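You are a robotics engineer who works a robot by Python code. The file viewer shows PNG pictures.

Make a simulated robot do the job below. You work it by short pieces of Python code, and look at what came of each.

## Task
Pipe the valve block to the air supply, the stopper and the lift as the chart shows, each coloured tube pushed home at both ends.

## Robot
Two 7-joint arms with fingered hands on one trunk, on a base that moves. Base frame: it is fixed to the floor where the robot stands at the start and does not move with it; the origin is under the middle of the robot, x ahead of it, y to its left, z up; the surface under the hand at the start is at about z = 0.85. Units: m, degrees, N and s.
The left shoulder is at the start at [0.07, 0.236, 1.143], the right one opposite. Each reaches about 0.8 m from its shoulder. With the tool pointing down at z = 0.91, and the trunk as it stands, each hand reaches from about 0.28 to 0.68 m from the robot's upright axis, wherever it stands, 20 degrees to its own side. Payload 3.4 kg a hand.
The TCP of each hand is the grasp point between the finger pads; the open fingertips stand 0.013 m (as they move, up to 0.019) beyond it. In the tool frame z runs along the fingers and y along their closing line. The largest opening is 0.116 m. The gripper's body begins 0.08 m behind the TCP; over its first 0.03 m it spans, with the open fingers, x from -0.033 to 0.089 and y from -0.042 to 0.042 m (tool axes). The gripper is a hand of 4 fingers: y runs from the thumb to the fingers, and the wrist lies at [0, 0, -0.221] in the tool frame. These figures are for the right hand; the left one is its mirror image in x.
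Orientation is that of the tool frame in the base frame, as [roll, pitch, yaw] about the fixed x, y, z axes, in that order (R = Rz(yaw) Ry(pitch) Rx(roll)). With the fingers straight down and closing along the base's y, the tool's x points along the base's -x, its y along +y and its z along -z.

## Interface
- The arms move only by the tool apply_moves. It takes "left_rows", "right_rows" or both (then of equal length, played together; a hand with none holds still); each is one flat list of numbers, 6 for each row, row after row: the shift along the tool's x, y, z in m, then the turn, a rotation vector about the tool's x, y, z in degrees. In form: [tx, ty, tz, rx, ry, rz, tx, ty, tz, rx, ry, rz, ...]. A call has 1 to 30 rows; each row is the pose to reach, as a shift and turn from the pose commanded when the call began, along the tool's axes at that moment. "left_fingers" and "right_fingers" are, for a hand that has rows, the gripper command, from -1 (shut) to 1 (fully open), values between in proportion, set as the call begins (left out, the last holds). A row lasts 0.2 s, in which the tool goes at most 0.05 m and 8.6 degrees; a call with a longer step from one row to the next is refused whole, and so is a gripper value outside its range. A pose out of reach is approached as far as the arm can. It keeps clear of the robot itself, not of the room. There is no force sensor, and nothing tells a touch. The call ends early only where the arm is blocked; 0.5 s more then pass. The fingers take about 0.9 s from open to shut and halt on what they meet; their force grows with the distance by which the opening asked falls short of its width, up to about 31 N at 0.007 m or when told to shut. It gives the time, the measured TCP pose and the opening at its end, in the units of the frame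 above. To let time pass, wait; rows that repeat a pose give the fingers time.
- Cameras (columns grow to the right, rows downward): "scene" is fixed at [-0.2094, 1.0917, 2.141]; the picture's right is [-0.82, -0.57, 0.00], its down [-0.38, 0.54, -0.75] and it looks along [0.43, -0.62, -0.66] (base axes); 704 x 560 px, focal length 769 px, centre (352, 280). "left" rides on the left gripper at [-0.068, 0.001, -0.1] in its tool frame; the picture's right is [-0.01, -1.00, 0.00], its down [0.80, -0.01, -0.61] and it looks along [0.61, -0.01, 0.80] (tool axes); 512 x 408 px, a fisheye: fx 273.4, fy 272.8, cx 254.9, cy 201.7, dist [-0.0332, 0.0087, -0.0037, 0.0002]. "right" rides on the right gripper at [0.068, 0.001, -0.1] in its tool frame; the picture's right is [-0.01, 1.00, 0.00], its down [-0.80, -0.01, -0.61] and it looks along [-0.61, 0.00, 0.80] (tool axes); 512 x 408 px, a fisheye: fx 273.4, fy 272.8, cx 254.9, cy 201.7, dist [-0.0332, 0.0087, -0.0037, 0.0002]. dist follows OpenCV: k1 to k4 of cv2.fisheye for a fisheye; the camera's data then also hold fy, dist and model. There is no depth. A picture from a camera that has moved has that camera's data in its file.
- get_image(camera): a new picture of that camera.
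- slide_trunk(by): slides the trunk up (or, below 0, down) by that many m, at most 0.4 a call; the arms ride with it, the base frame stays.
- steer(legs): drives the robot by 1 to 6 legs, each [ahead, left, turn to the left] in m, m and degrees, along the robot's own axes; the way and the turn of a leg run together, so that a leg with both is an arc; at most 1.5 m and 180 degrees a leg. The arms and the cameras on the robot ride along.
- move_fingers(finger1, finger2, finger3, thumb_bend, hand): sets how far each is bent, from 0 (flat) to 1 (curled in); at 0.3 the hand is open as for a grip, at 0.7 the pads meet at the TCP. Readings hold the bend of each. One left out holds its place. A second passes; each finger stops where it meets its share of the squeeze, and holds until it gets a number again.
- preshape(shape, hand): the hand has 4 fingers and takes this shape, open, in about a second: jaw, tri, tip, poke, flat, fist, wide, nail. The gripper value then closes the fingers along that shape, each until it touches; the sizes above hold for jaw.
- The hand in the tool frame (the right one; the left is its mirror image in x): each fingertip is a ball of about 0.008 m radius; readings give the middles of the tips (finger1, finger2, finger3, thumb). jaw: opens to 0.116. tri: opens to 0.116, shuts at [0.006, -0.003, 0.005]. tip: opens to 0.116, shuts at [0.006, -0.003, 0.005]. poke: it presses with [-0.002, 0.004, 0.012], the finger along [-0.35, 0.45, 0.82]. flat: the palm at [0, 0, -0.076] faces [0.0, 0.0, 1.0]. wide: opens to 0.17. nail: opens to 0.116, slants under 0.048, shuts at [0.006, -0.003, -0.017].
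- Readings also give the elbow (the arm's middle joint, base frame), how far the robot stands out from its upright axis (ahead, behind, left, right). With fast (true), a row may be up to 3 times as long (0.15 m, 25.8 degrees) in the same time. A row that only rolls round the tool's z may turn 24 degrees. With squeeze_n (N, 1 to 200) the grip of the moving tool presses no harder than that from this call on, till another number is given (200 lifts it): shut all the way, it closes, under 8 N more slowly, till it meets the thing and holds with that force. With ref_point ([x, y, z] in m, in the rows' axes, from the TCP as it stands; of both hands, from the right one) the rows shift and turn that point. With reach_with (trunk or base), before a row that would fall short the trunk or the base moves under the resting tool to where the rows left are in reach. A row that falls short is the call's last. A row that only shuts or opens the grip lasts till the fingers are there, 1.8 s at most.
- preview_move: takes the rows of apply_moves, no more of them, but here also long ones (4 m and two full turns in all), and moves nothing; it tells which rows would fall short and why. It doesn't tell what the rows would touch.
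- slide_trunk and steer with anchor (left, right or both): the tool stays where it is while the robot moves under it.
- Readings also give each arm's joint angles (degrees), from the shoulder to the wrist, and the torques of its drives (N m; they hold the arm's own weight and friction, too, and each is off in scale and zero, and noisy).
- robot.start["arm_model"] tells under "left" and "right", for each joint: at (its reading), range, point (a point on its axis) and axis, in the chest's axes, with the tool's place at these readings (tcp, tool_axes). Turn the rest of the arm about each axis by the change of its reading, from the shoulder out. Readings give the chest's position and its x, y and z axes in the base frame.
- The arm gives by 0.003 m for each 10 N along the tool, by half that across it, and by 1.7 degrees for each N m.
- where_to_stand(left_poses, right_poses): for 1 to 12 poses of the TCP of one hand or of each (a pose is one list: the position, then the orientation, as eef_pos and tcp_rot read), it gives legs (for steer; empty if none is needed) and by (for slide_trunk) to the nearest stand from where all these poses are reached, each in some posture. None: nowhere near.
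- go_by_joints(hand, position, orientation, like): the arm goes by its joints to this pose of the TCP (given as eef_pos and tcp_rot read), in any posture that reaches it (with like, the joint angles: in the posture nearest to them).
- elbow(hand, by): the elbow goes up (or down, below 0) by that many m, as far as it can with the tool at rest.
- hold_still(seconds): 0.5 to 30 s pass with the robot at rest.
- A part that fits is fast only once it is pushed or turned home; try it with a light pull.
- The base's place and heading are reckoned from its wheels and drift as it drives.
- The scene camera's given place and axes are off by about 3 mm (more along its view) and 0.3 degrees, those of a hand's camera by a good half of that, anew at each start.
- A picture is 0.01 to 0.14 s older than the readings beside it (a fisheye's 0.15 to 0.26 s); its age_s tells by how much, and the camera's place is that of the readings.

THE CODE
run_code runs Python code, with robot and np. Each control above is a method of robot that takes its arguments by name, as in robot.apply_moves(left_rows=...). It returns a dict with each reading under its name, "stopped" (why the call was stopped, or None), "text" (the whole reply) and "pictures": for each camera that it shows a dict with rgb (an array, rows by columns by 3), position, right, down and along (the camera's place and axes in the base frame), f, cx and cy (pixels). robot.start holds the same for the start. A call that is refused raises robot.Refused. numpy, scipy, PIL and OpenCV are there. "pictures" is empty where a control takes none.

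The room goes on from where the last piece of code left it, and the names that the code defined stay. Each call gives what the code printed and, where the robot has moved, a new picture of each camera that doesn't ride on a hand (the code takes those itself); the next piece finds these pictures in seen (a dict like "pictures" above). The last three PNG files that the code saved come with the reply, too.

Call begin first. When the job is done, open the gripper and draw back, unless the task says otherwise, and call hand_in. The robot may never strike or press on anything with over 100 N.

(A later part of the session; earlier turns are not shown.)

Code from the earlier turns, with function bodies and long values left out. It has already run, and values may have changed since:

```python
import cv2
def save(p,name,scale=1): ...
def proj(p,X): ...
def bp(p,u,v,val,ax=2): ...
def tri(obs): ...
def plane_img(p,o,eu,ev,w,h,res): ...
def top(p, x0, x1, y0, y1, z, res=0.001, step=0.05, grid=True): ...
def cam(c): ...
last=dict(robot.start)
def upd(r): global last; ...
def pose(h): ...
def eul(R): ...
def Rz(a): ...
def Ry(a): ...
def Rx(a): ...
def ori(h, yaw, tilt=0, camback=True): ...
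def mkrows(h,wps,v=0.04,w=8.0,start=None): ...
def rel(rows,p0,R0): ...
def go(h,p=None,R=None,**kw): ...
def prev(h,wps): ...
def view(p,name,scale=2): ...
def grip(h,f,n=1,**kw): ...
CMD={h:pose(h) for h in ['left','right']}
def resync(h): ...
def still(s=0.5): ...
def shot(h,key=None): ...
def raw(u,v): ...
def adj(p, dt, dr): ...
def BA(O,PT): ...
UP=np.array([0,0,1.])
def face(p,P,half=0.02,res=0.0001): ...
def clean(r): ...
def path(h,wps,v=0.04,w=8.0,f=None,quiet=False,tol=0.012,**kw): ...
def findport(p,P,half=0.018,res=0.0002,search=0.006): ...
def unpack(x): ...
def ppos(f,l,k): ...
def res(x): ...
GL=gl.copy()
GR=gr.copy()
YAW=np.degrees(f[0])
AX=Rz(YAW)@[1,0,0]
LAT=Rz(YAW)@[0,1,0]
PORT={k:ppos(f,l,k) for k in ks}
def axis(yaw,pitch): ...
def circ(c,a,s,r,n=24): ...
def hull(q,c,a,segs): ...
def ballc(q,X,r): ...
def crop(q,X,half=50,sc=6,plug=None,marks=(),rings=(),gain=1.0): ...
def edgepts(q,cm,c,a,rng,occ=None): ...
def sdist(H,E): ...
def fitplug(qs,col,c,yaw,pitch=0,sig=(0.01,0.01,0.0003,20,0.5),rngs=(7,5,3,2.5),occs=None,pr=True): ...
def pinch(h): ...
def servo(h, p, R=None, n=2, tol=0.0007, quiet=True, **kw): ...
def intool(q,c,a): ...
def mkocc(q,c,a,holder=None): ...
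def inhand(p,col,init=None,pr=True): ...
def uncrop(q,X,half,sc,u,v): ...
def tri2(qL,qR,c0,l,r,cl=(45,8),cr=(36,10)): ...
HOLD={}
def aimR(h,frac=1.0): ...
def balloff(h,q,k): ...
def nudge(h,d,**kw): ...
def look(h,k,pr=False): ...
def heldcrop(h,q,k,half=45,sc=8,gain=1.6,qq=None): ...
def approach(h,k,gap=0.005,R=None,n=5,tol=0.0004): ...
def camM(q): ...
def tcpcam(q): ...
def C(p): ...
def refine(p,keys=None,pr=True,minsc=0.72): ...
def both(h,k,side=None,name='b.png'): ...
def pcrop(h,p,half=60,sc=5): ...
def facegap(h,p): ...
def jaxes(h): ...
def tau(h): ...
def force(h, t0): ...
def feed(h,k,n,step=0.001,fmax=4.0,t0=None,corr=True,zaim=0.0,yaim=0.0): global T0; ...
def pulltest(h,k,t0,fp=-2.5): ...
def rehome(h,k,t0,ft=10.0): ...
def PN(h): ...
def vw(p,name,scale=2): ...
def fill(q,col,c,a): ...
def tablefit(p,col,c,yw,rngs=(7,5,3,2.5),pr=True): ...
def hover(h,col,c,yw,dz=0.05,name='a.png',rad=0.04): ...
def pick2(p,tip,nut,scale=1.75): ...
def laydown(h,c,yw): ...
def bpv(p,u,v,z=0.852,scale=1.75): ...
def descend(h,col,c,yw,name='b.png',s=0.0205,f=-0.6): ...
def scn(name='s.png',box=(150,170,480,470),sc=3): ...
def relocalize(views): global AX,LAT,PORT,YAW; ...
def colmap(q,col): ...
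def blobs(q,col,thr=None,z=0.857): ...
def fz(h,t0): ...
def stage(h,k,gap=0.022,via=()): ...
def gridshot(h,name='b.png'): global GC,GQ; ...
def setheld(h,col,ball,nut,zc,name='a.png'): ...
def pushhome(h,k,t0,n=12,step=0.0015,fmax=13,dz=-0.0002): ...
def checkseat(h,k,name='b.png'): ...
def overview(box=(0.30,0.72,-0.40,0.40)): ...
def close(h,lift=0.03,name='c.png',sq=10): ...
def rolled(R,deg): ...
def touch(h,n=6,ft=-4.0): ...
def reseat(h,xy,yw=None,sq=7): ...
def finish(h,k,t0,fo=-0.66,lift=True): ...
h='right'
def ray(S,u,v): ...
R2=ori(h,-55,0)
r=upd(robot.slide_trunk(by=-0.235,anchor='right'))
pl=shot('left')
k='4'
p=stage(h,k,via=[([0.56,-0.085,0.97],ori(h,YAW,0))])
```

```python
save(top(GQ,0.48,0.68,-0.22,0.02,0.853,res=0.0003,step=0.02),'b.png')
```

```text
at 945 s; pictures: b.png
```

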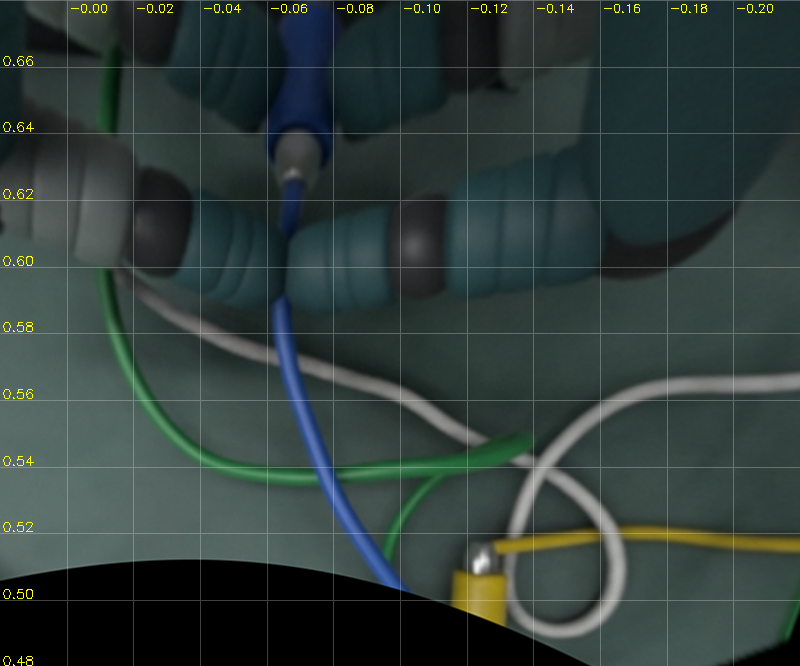

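```python
go(h,[0.596,-0.118,0.885],None,v=0.02,quiet=True)
p=reseat(h,(0.597,-0.118)); vw(p,'a.png',1.75)
```

```text
z 0.8447 cmd 0.8433 F [ 1.   0.4 -1.6]
  z 0.8430 cmd 0.8420 F [ 1.   0.7 -4. ]
  z 0.8417 cmd 0.8407 F [ 1.1  1.1 -5.5]
[[0.0198, 0.0071, -0.0171], [-0.0192, 0.0125, -0.0199], [-0.0191, -0.0121, -0.0186], [0.019, -0.0058, -0.0174]]
[-0.0185  0.0123 -0.0185 -0.0191 -0.0109 -0.018 ]
at 957 s; pictures: scene, c.png, a.png
```

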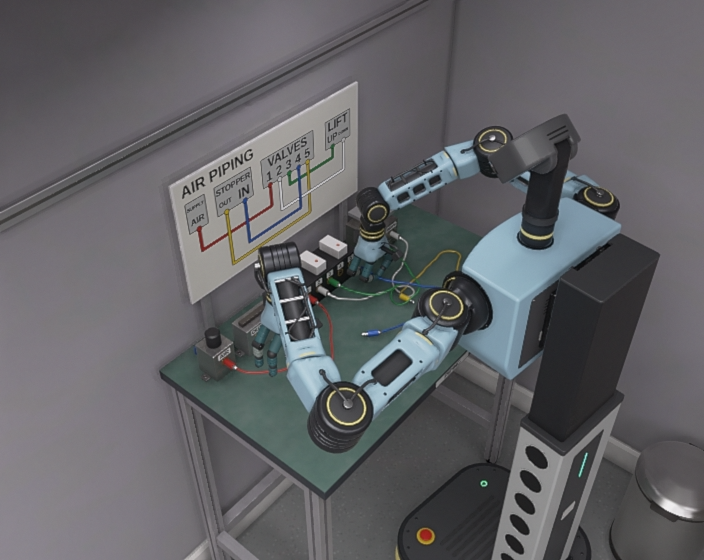

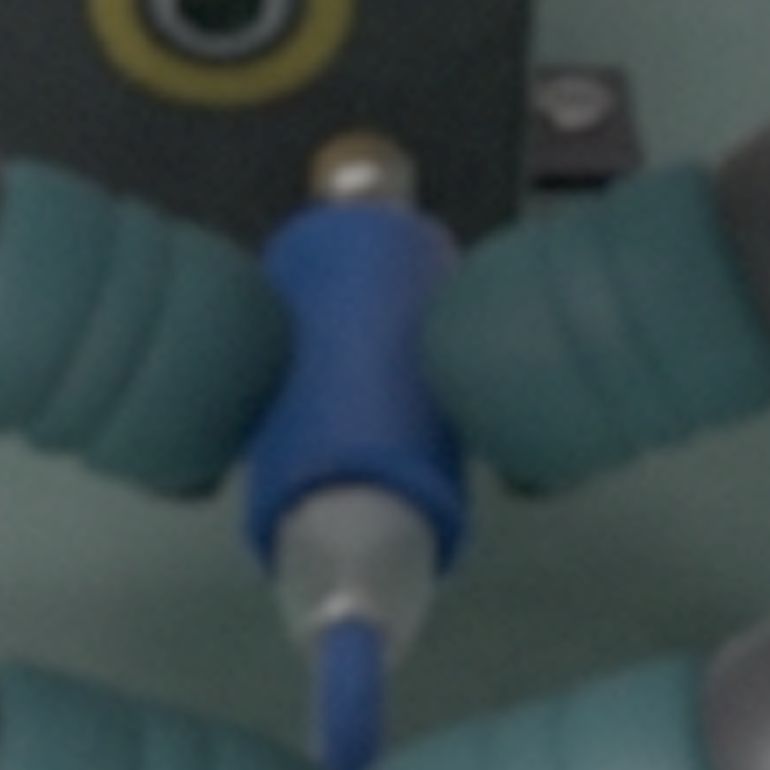

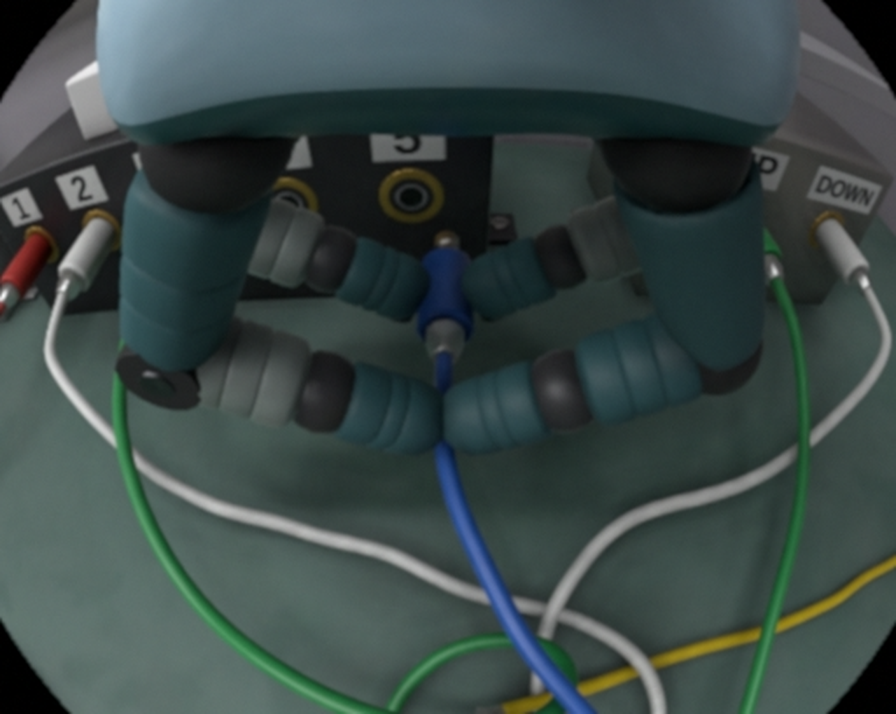

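```python
go(h,[0.596,-0.118,0.853],None,v=0.01,quiet=True); go(h,[0.596,-0.118,0.8435],None,v=0.004,quiet=True)
grip(h,-0.66); still(0.5)
touch(h,n=7,ft=-5.0)
p=shot(h); save(pcrop(h,p,55,7),'b.png'); print(p['tips'].ravel())
```

```text
z 0.8424 cmd 0.8425 F [-0.1 -0.1  0.2]
  z 0.8426 cmd 0.8415 F [-0.4 -0.6 -0.4]
  z 0.8425 cmd 0.8405 F [ 0.6  0.4 -1.4]
  z 0.8423 cmd 0.8395 F [ 0.7  0.7 -3.3]
  z 0.8423 cmd 0.8385 F [ 1.   1.2 -6. ]
[ 0.0193  0.0182 -0.0184 -0.0187  0.0176 -0.017  -0.0189 -0.0181 -0.0172  0.0187 -0.0182 -0.017 ]
at 968 s; pictures: scene, b.png
```

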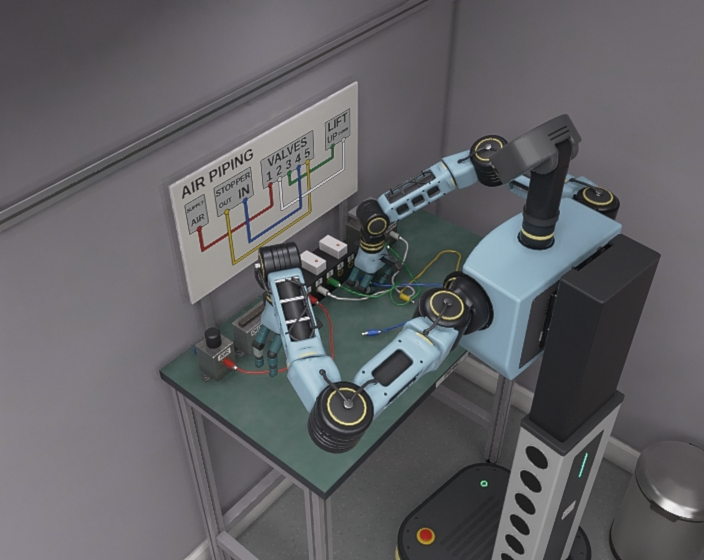

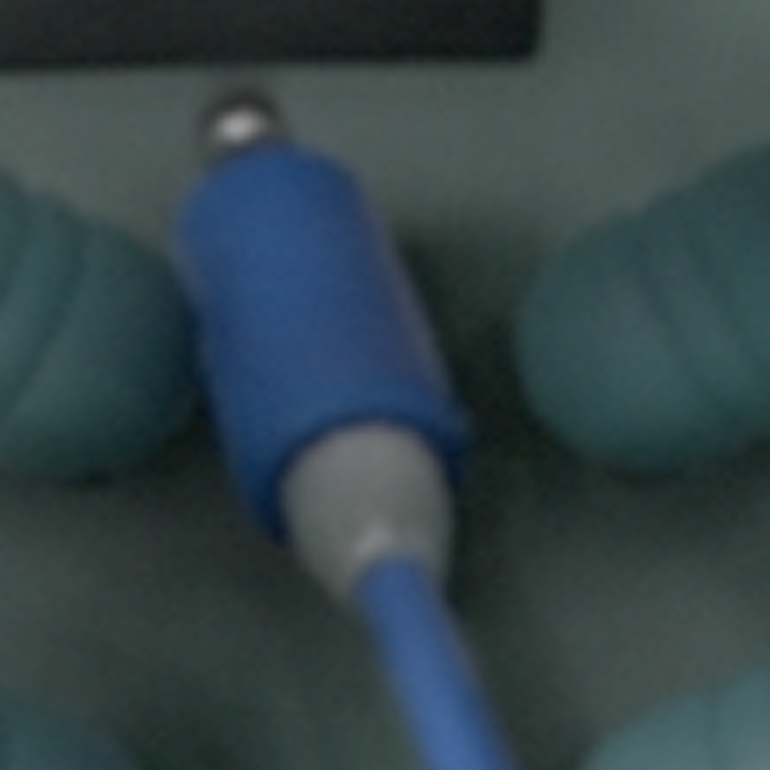

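```python
p=close(h,lift=0.035,sq=7)
p=stage(h,k); vw(p,'a.png',1.75)
```

```text
[[0.0186, 0.0091, -0.0184], [-0.0189, 0.0138, -0.018], [-0.0192, -0.0116, -0.0181], [0.0189, -0.007, -0.017]]
[-0.0189  0.0138 -0.018  -0.0192 -0.0116 -0.0181]
right at [ 0.5921 -0.0674  0.88  ] [180.   -0.1 174.9] err [ 1.1 -0.4  0.2] [ 0.   0.1 -0.5] w 0.0038 j [94.8, 0.6, -111.8, 72.4, 101.6, -70.8, -28.3]
refine right ['4', '5'] [-0.21  0.07 -0.95 -0.02 -0.02  0.01] [ 0.1  0.  -0.2  0. ]
[ 0.0186  0.0091 -0.0184 -0.0189  0.0138 -0.018  -0.0192 -0.0116 -0.0181  0.0188 -0.0078 -0.018 ]
at 974 s; pictures: scene, c.png, b.png, a.png
```

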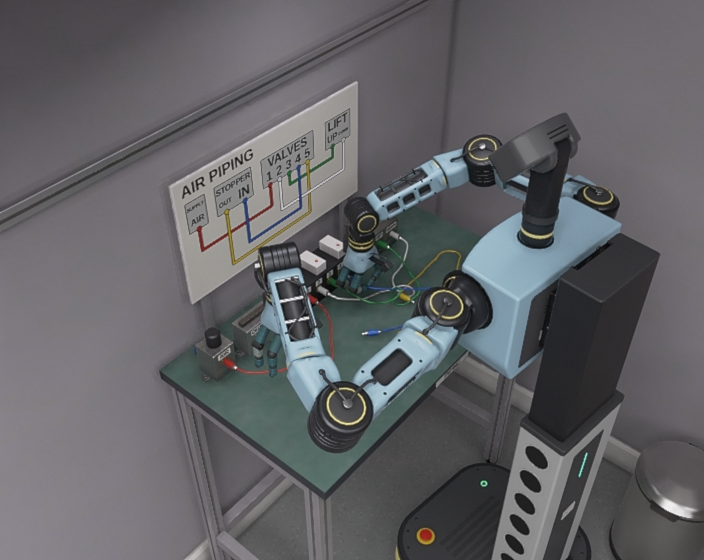

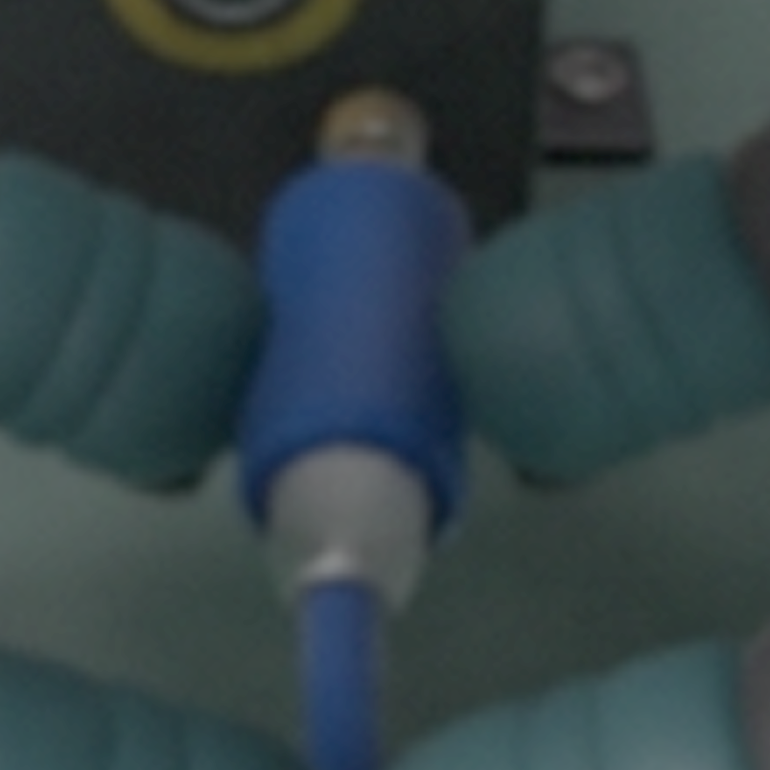

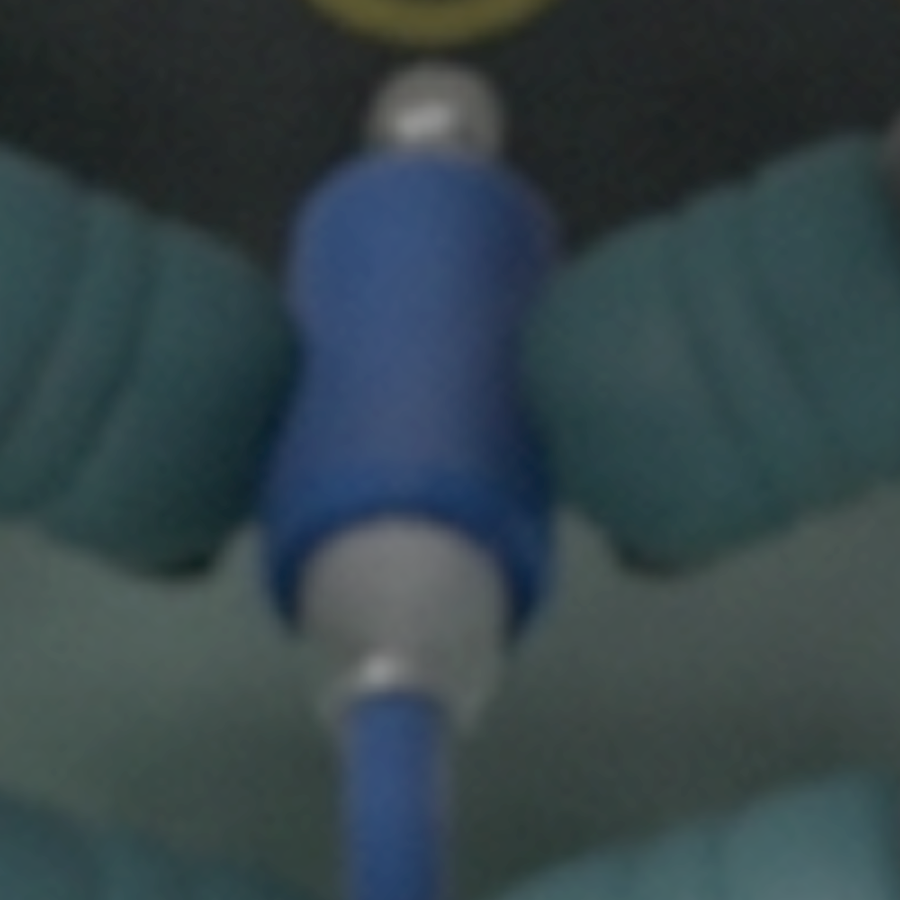

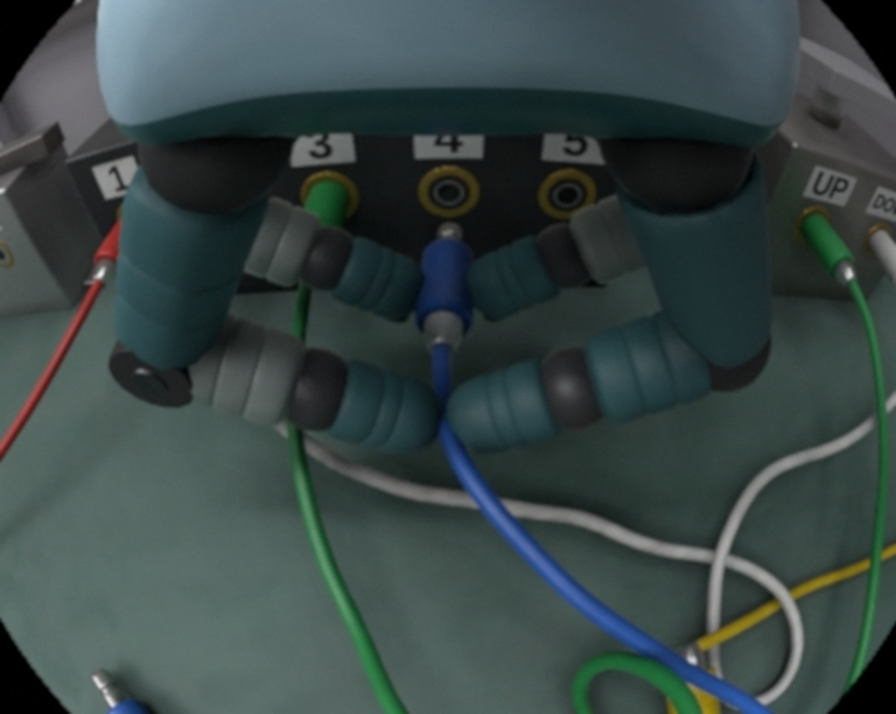

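```python
setheld(h,'blue',(436,124),(394,716),-0.0161)
Ra=aimR(h,1.0); print(eul(Ra), Ra@HOLD[h]['a'], AX, HOLD[h])
```

```text
centre [-20.8   1.6] yaw, nose-down [-3.   2.4]
[-180.        2.3681  178.3722] [ 0.9968 -0.0802 -0.0001] [ 0.9968 -0.0802  0.    ] {'ball': array([-0.0445,  0.0003, -0.0151]), 'a': array([-0.9978, -0.0518,  0.0413]), 'col': 'blue'}
at 974 s; pictures: a.png
```

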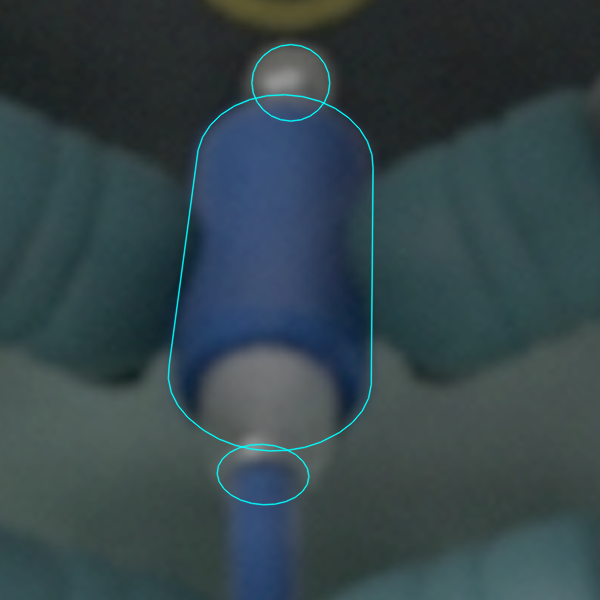

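```python
Rn=rolled(aimR(h,1.0),7)
p,q,o=approach(h,k,0.0035,Rn,n=5,tol=0.00035)
save(heldcrop(h,q,k,45,8),'b.png'); vw(p,'a.png',1.75); print(q.get('nports'),p['tips'][1:3].ravel())
```

```text
off [-8.13 -0.49 -0.56]
no ports
 off [-3.97  0.1   1.27]
no ports
 off [-2.87 -0.33 -1.52]
no ports
 off [-2.62 -0.11  1.6 ]
no ports
 off [-3.65  0.46  0.09]
None [-0.0189  0.0138 -0.018  -0.0192 -0.0116 -0.0181]
at 980 s; pictures: scene, b.png, a.png
```

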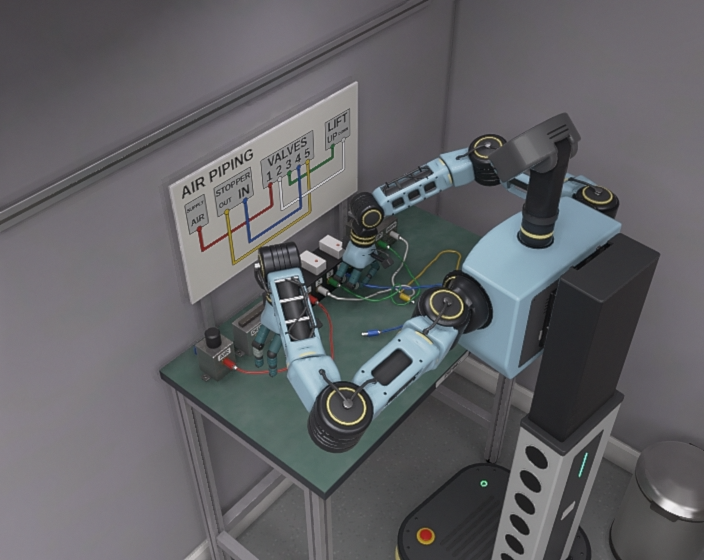

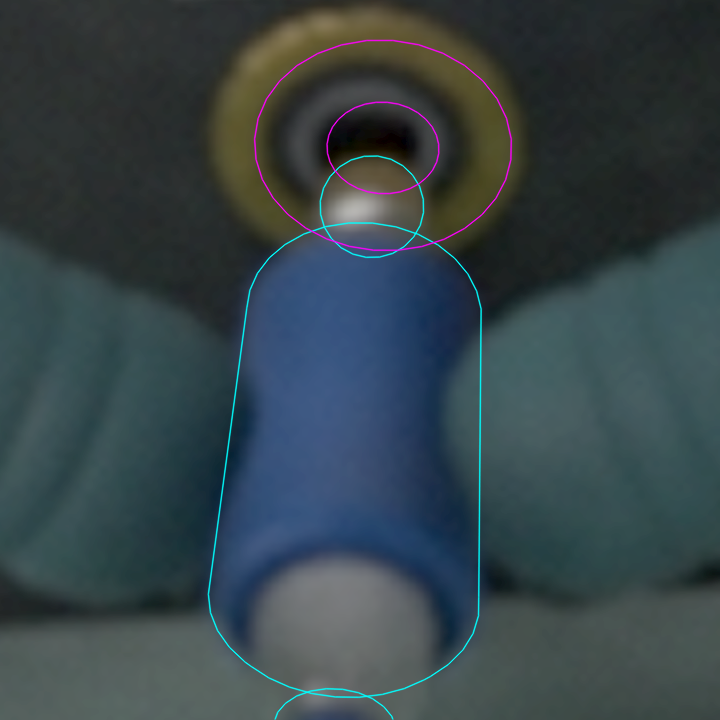

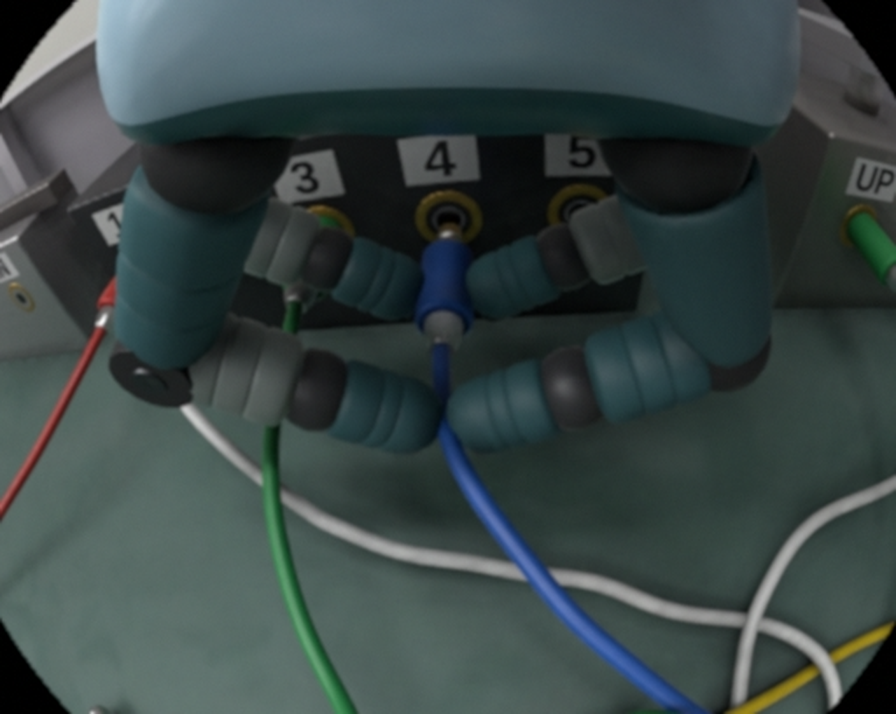

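```python
for kk in ['3','4','5']:
    hc,rc,sc=findport(C(p),PORT[kk]); print(kk,(np.array([AX,LAT,UP])@(rc-PORT[kk])*1000).round(2),sc)
print(GL,GR)
```

```text
3 [-0.   1.   1.2] 0.4042440950870514
4 [-0.   1.   1.6] 0.5646937489509583
5 [-0.   1.   0.6] 0.5796607732772827
[ 0.0016 -0.0003 -0.0002 -0.0035  0.0015  0.0003] [ 0.001   0.0009  0.0008 -0.0001 -0.0001  0.    ]
at 980 s; pictures: none, as the robot has not moved
```

```python
_findport0=findport if '_findport0' not in globals() else _findport0
def findport(p,P,half=0.018,res=0.0002,search=0.006):
    hc,rc,sc=_findport0(p,P,half,res,search)
    if sc>0.80: return hc,rc,sc
    im=face(p,P,half,res).astype(np.float32)
    gold=np.maximum((im[...,0]+im[...,1])/2-im[...,2],0)
    m=int(0.0115/res); yy,xx=np.mgrid[-m:m+1,-m:m+1]; rr=np.hypot(xx,yy)*res
    T=np.exp(-((rr-0.0085)/0.0016)**2).astype(np.float32)[:m+int(0.0015/res)]
    s=cv2.matchTemplate(gold,T,cv2.TM_CCOEFF_NORMED); _,sc2,_,loc=cv2.minMaxLoc(s)
    cu,cv=loc[0]+m,loc[1]+m
    f=lambda u,v:P+half*LAT+half*UP-LAT*u*res-UP*v*res
    if sc2-0.05>sc: return f(cu,cv),f(cu,cv),sc2-0.05
    return hc,rc,sc
for kk in ['3','4','5']:
    hc,rc,sc=findport(C(p),PORT[kk]); print(kk,(np.array([AX,LAT,UP])@(rc-PORT[kk])*1000).round(2),sc)
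q=refine(p); print(balloff(h,q,k)*1000); save(heldcrop(h,q,k,45,8),'b.png')
```

```text
3 [-0.   1.2  1.2] 0.5224644064903259
4 [-0.   1.2  0.8] 0.9116298079490661
5 [-0.   1.   0.4] 0.7586014986038208
refine right ['4', '5'] [-1.1  -0.4   0.48  0.04 -0.06 -0.05] [-0.1 -0.3  0.1  0.2]
[-3.6569 -0.6642 -0.7588]
at 980 s; pictures: b.png
```

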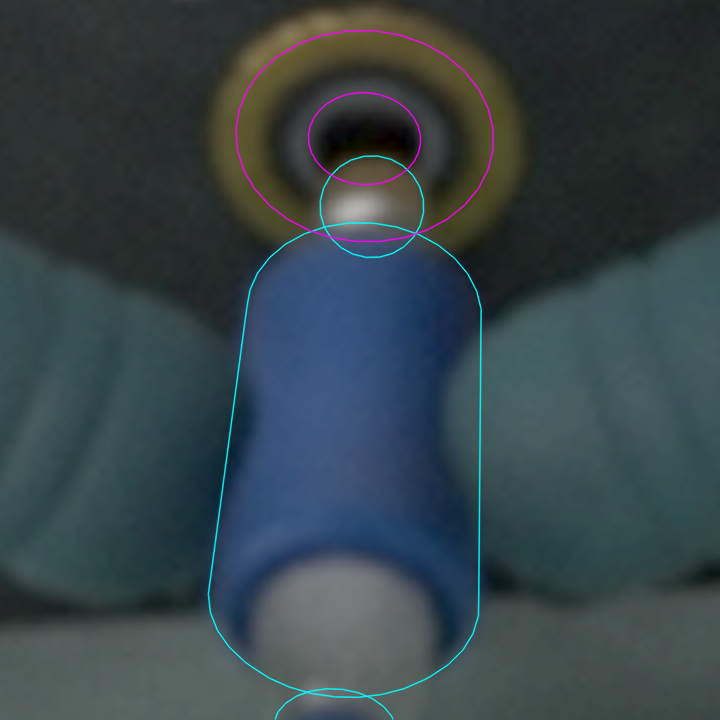

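```python
nudge(h,[0.0003,0.0005,0.0006],v=0.003)
p,q,o=approach(h,k,0.003,None,n=3,tol=0.00035)
p,q,o,F=feed(h,k,7,step=0.0014,fmax=3.6)
save(heldcrop(h,q,k,45,8),'b.png'); vw(p,'a.png',1.75)
```

```text
off [-3.31 -0.43 -0.56]
 off [-2.92  0.11 -0.23]
  off [-2.38  0.09  0.4 ] F [ 0.2 -0.2] ['4'] w 25.4
  off [-0.24  0.29  0.53] F [-0. -0.] ['4'] w 25.4
  off [ 1.73 -0.19  0.04] F [ 0.  -0.1] ['4'] w 25.4
  off [ 2.31 -0.27  1.01] F [1.1 0.1] ['4'] w 25.4
  off [ 3.25 -0.66  0.23] F [ 1.4 -0.2] ['4'] w 25.4
  off [ 3.62 -0.58  0.94] F [2.7 0.4] ['4'] w 25.4
  off [ 5.73 -0.29  0.6 ] F [4.3 0.9] ['4'] w 25.4
at 990 s; pictures: scene, b.png, a.png
```

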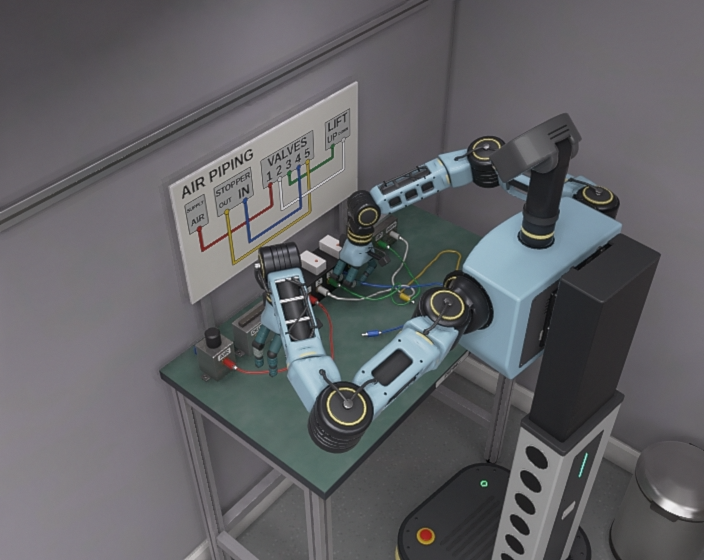

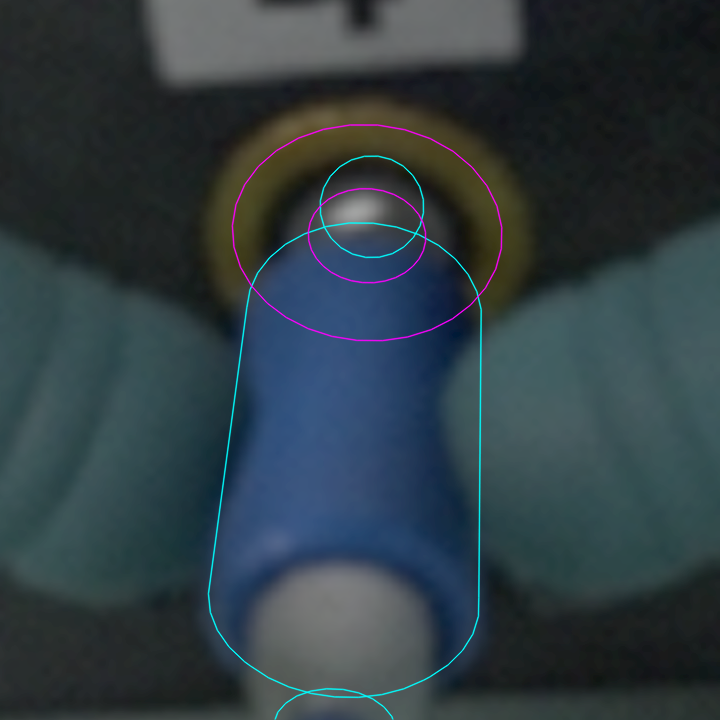

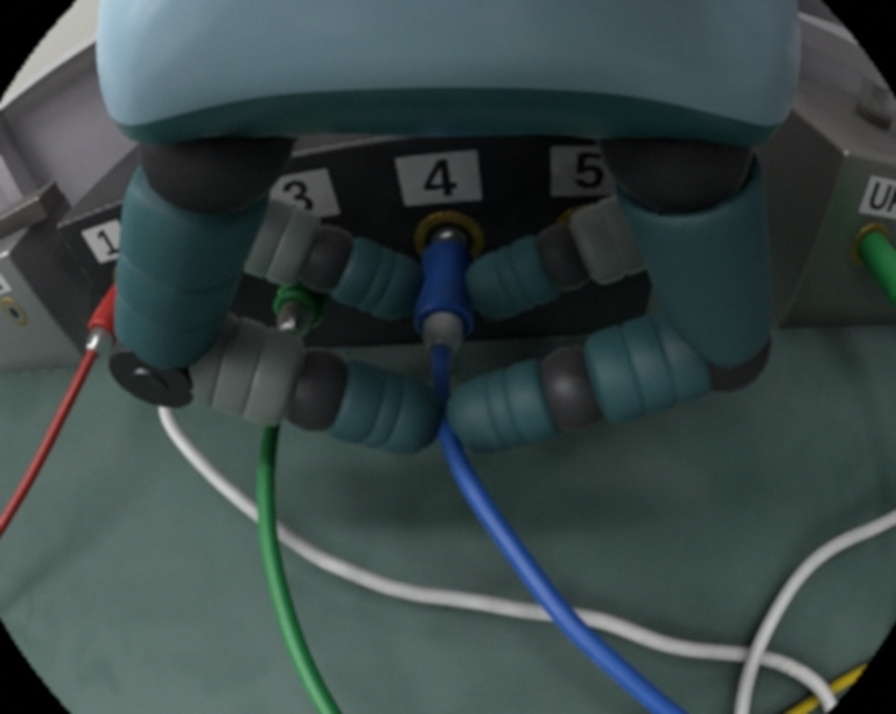

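```python
nudge(h,[0,0.0,-0.0003],f=-1,squeeze_n=10)
p,q,o,F=pushhome(h,k,T0)
save(heldcrop(h,q,k,45,8),'b.png'); vw(p,'a.png',1.75)
```

```text
off [ 7.73 -0.46 -0.26] F [3.5 0.6] ['4'] w 23.0
  off [ 7.96 -0.29 -0.03] F [4.8 1.1] ['4'] w 23.0
  off [ 9.08 -0.26 -0.58] F [6.9 1.5] ['4'] w 23.0
  off [ 9.63 -0.13 -0.58] F [8.5 2. ] ['4'] w 23.0
  off [10.52 -0.09 -0.79] F [10.5  2.9] ['4'] w 23.0
  off [10.83  0.14 -0.74] F [11.4  3.6] ['4'] w 23.8
  off [13.82  0.01 -1.  ] F [8.8 2.8] ['4'] w 23.8
  off [15.    0.14 -0.98] F [10.3  3.8] ['4'] w 23.8
  off [15.15  0.04 -0.84] F [11.7  4.8] ['4'] w 23.8
at 1001 s; pictures: scene, b.png, a.png
```

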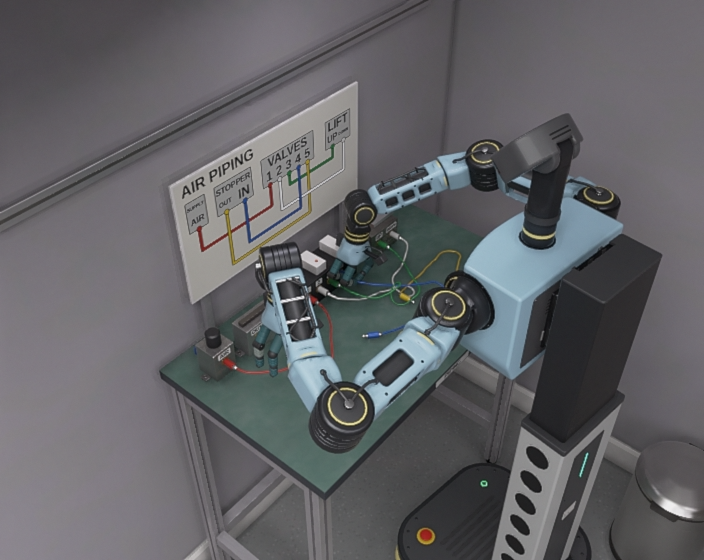

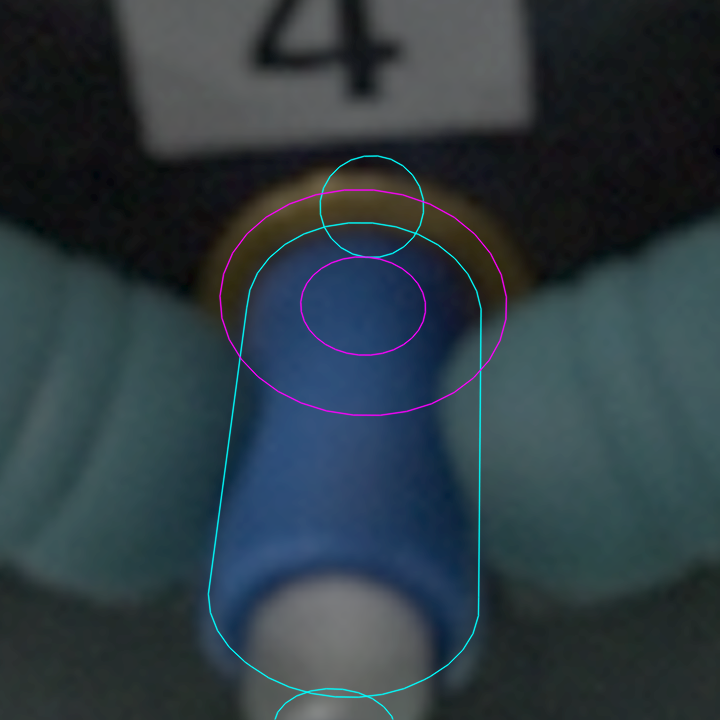

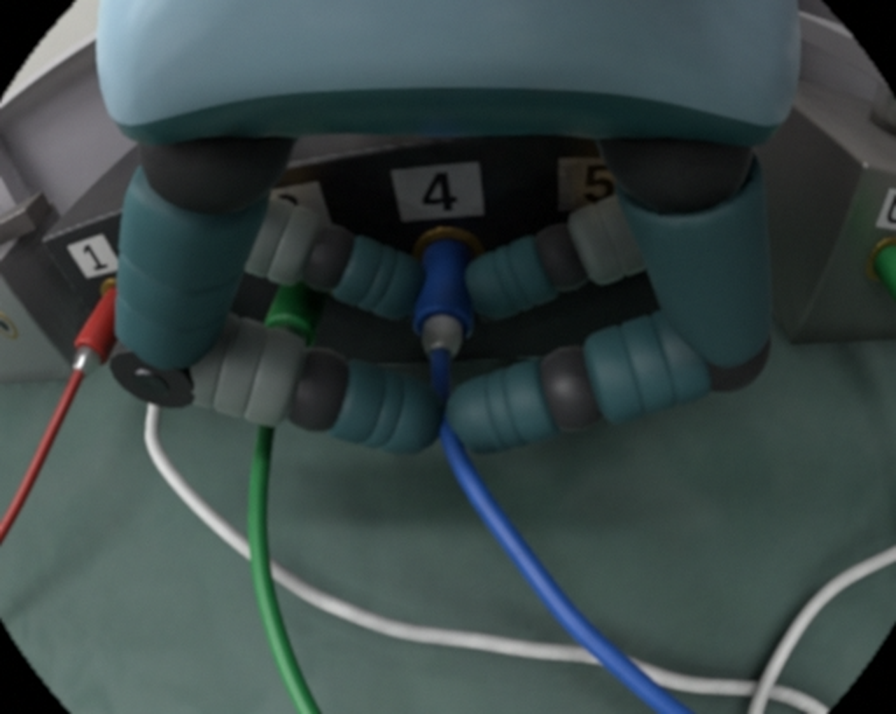

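```python
ok=finish(h,k,T0,fo=-0.66,lift=True); print(ok)
p,q=checkseat(h,k)
```

```text
end [15.5   0.04 -0.66] [14.4  6.2]
  pull [14.31 -0.57 -0.48] F [ 1.8 -1.6]
  pull [14.03 -0.57 -0.65] F [-3.2 -3. ]
  home off [14.98 -0.36 -0.49] F [11.8  2.3]
  relaxed [15.   -0.37 -1.39] [-0.3 -1.9]
True
no ports
at 1012 s; pictures: scene, b.png
```

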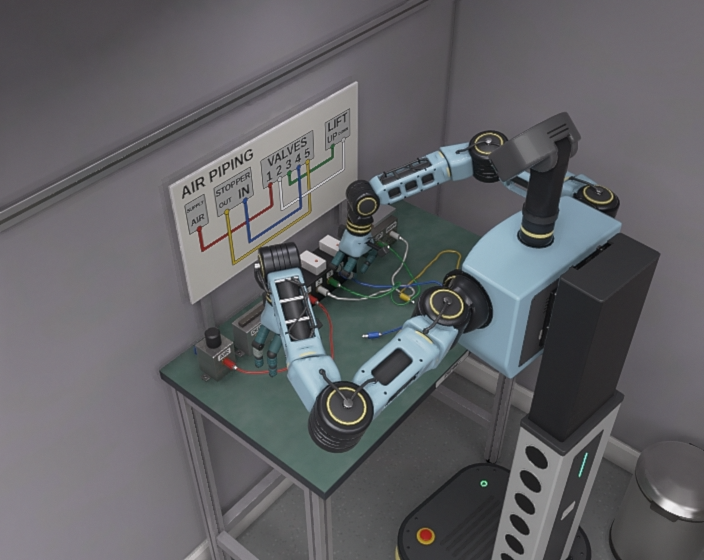

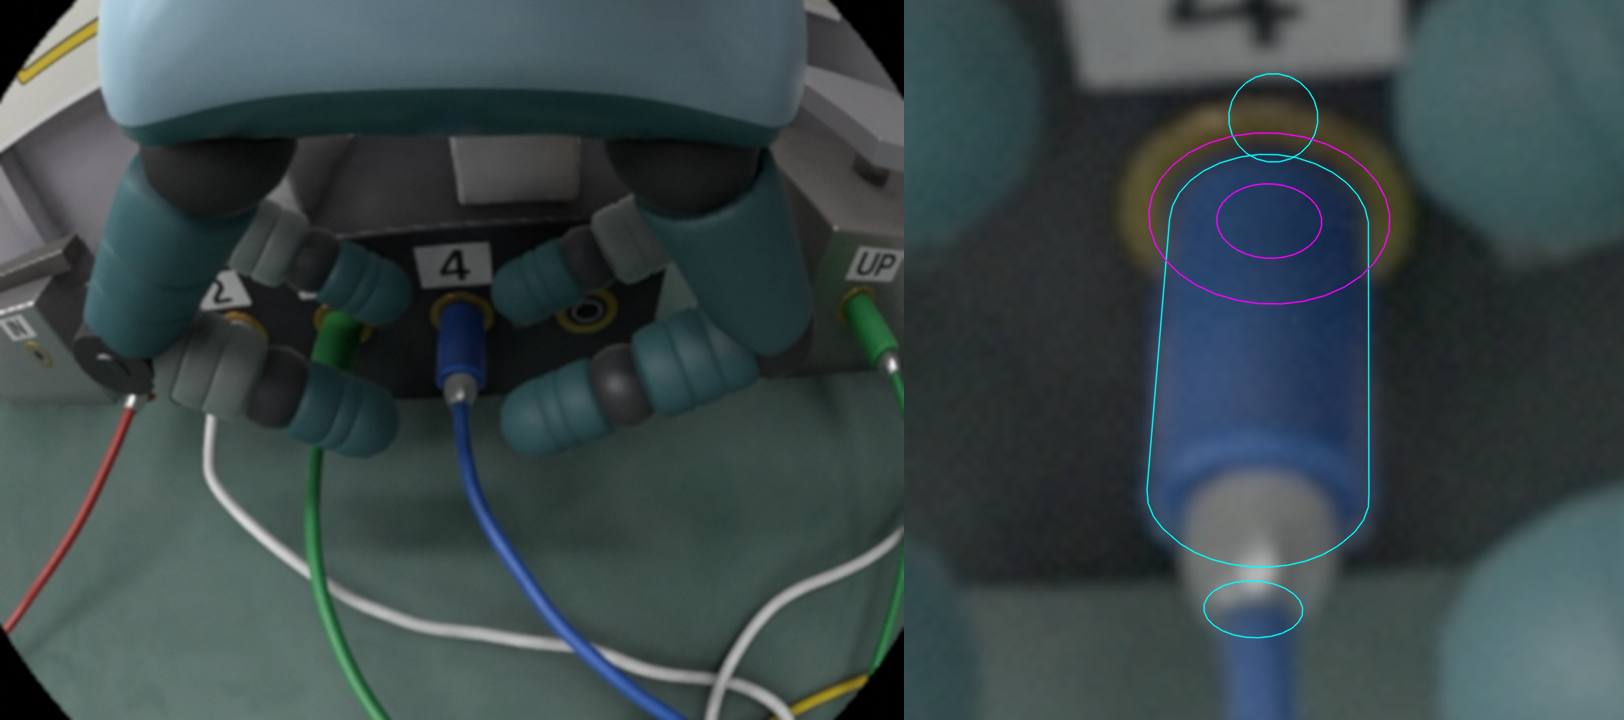

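```python
path('right',[(CMD['right'][0]+[-0.02,0,0.06],ori('right',YAW,0)),([0.46,-0.16,1.08],ori('right',YAW,0))],v=0.03,quiet=True)
p=shot('right'); vw(p,'a.png',1.75); save(top(C(p),0.30,0.70,-0.42,0.15,0.855,res=0.0005),'b.png'); print(blobs(C(p),'blue'),blobs(C(p),'yellow'))
go('right',[0.44,-0.36,1.08],ori('right',-20,0),v=0.04)
```

```text
Traceback (most recent call last):
  File "code120", line 3, in <module>
    p=shot('right'); vw(p,'a.png',1.75); save(top(C(p),0.30,0.70,-0.42,0.15,0.855,res=0.0005),'b.png'); print(blobs(C(p),'blue'),blobs(C(p),'yellow'))
                                                                                                              ~~~~~^^^^^^^^^^^^^
  File "code55", line 8, in blobs
    def blobs(q,col,thr=None,z=0.857): return _blobs(q,col,THR[col] if thr is None else thr,z)
                                              ~~~~~~^^^^^^^^^^^^^^^^^^^^^^^^^^^^^^^^^^^^^^^^^^
  File "code25", line 13, in blobs
    X=np.array([bp(q,u,v,z) for u,v in zip(us[::max(1,len(us)//60)],vs[::max(1,len(us)//60)])]); c=X.mean(0)
                ~~^^^^^^^^^
  File "code2", line 25, in bp
    d=ray(p,u,v); o=np.asarray(p['position']); return o+d*(val-o[ax])/d[ax]
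                                                        ~^^~~~~~~~~~~
TypeError: can't multiply sequence by non-int of type 'numpy.float64'
at 1015 s; pictures: scene, a.png, b.png
```

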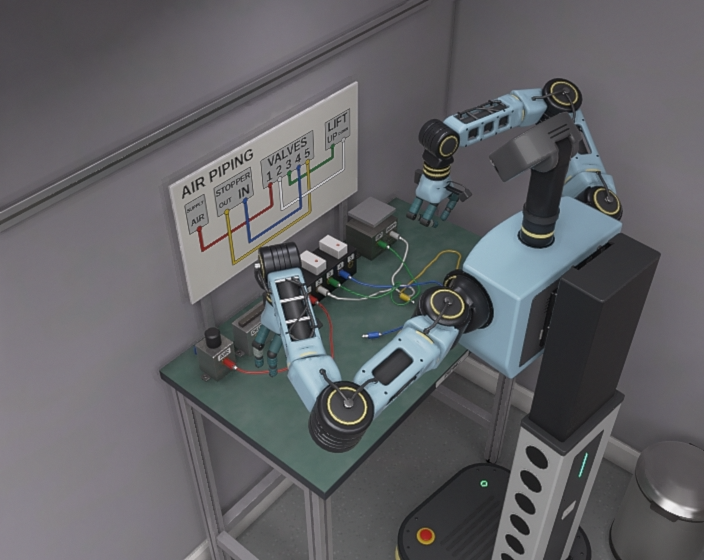

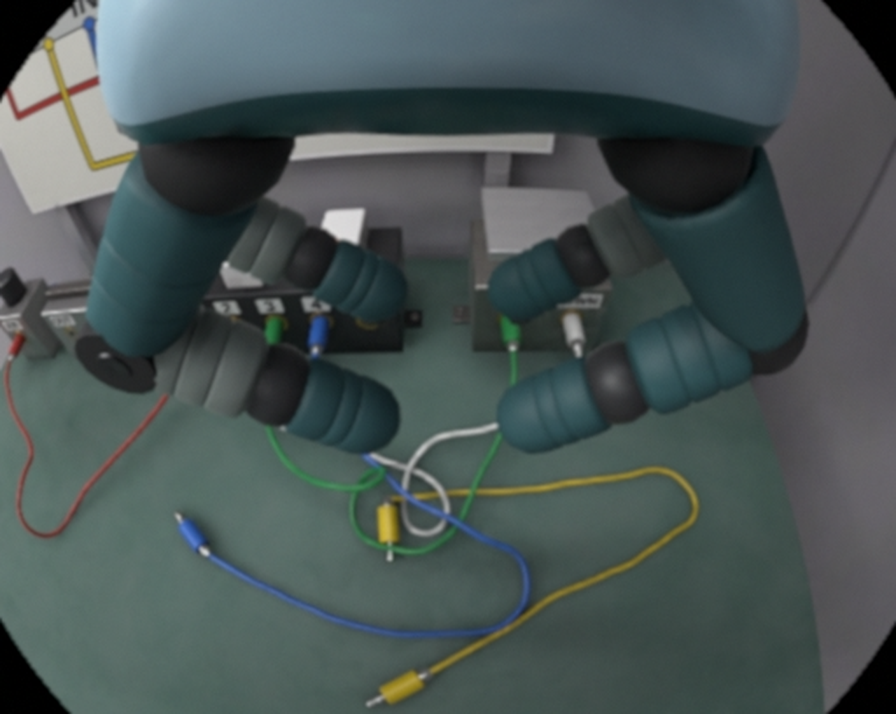

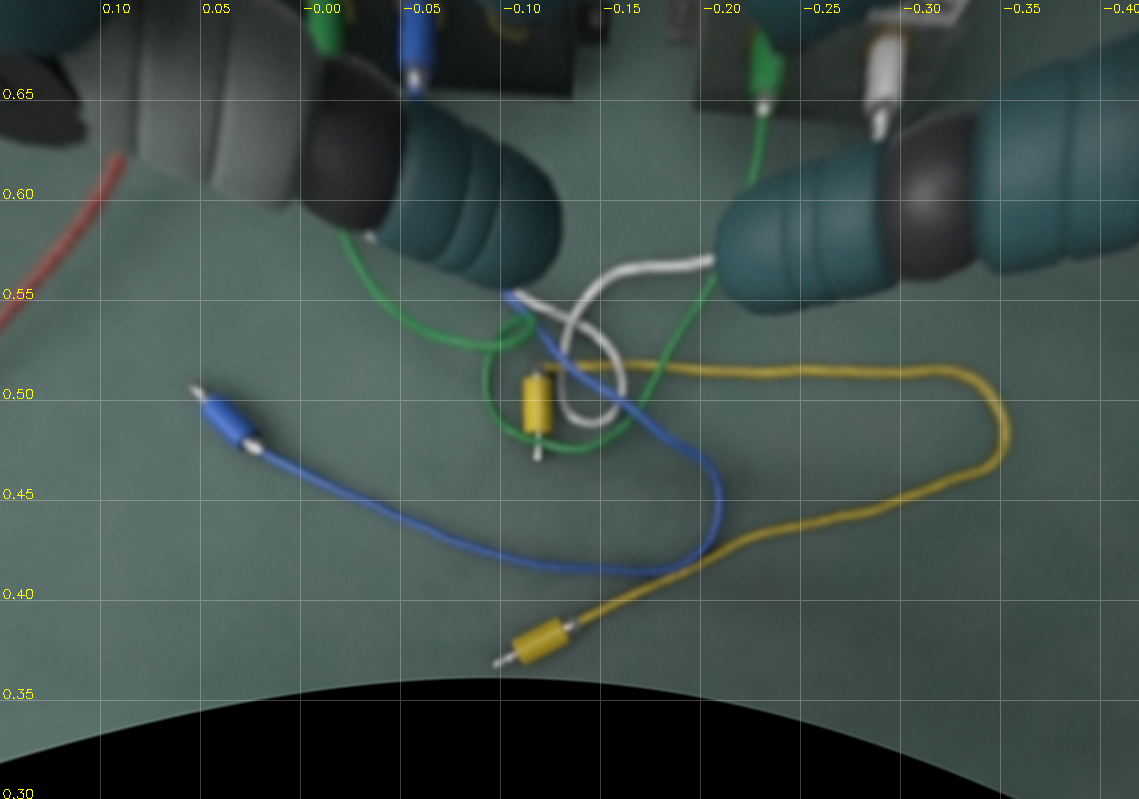

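```python
import linecache,re
src=''.join(linecache.getlines('code2'))
m=re.search(r'^def ray\(.*?(?=^\S)',src,re.S|re.M); print(m.group(0)); exec(m.group(0))
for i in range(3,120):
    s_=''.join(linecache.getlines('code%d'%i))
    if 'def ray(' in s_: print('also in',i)
print(blobs(C(p),'blue'),blobs(C(p),'yellow'))
```

```text
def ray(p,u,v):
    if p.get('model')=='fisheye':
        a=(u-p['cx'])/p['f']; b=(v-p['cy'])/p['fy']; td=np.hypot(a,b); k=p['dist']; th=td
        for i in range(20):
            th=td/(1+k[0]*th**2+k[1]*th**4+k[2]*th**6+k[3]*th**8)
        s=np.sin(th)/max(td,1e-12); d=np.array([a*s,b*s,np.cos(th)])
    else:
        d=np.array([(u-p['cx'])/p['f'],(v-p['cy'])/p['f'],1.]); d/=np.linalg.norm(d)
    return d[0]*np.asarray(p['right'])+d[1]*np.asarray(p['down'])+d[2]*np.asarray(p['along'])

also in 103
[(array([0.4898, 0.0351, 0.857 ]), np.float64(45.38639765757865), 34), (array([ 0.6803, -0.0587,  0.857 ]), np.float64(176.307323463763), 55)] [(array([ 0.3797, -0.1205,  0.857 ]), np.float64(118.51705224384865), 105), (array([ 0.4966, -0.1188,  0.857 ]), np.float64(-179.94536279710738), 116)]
at 1015 s; pictures: none, as the robot has not moved
```

```python
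go('right',[0.42,-0.38,1.08],ori('right',-20,0),v=0.04,quiet=True)
h='left'
go(h,[0.47,0.05,1.02],ori(h,40,0),v=0.04,f=-0.35)
c,yw=hover(h,'blue',(0.4898,0.0351),45.4); print(c,yw)
```

```text
left at [0.4691 0.0492 1.021 ] [-179.7    0.    40.2] err [-0.9 -0.8  1. ] [0.2 0.2 0.2] w 0.0365 j [102.7, 51.4, -89.8, 132.9, 102.7, -92.1, 44.0]
fit [0.4883 0.031  0.857 ] [44.9  0.2] n [76] bias [-0.13] med 0.16px
[0.4883 0.031  0.857 ] 44.91243207396263
at 1022 s; pictures: scene, a.png
```

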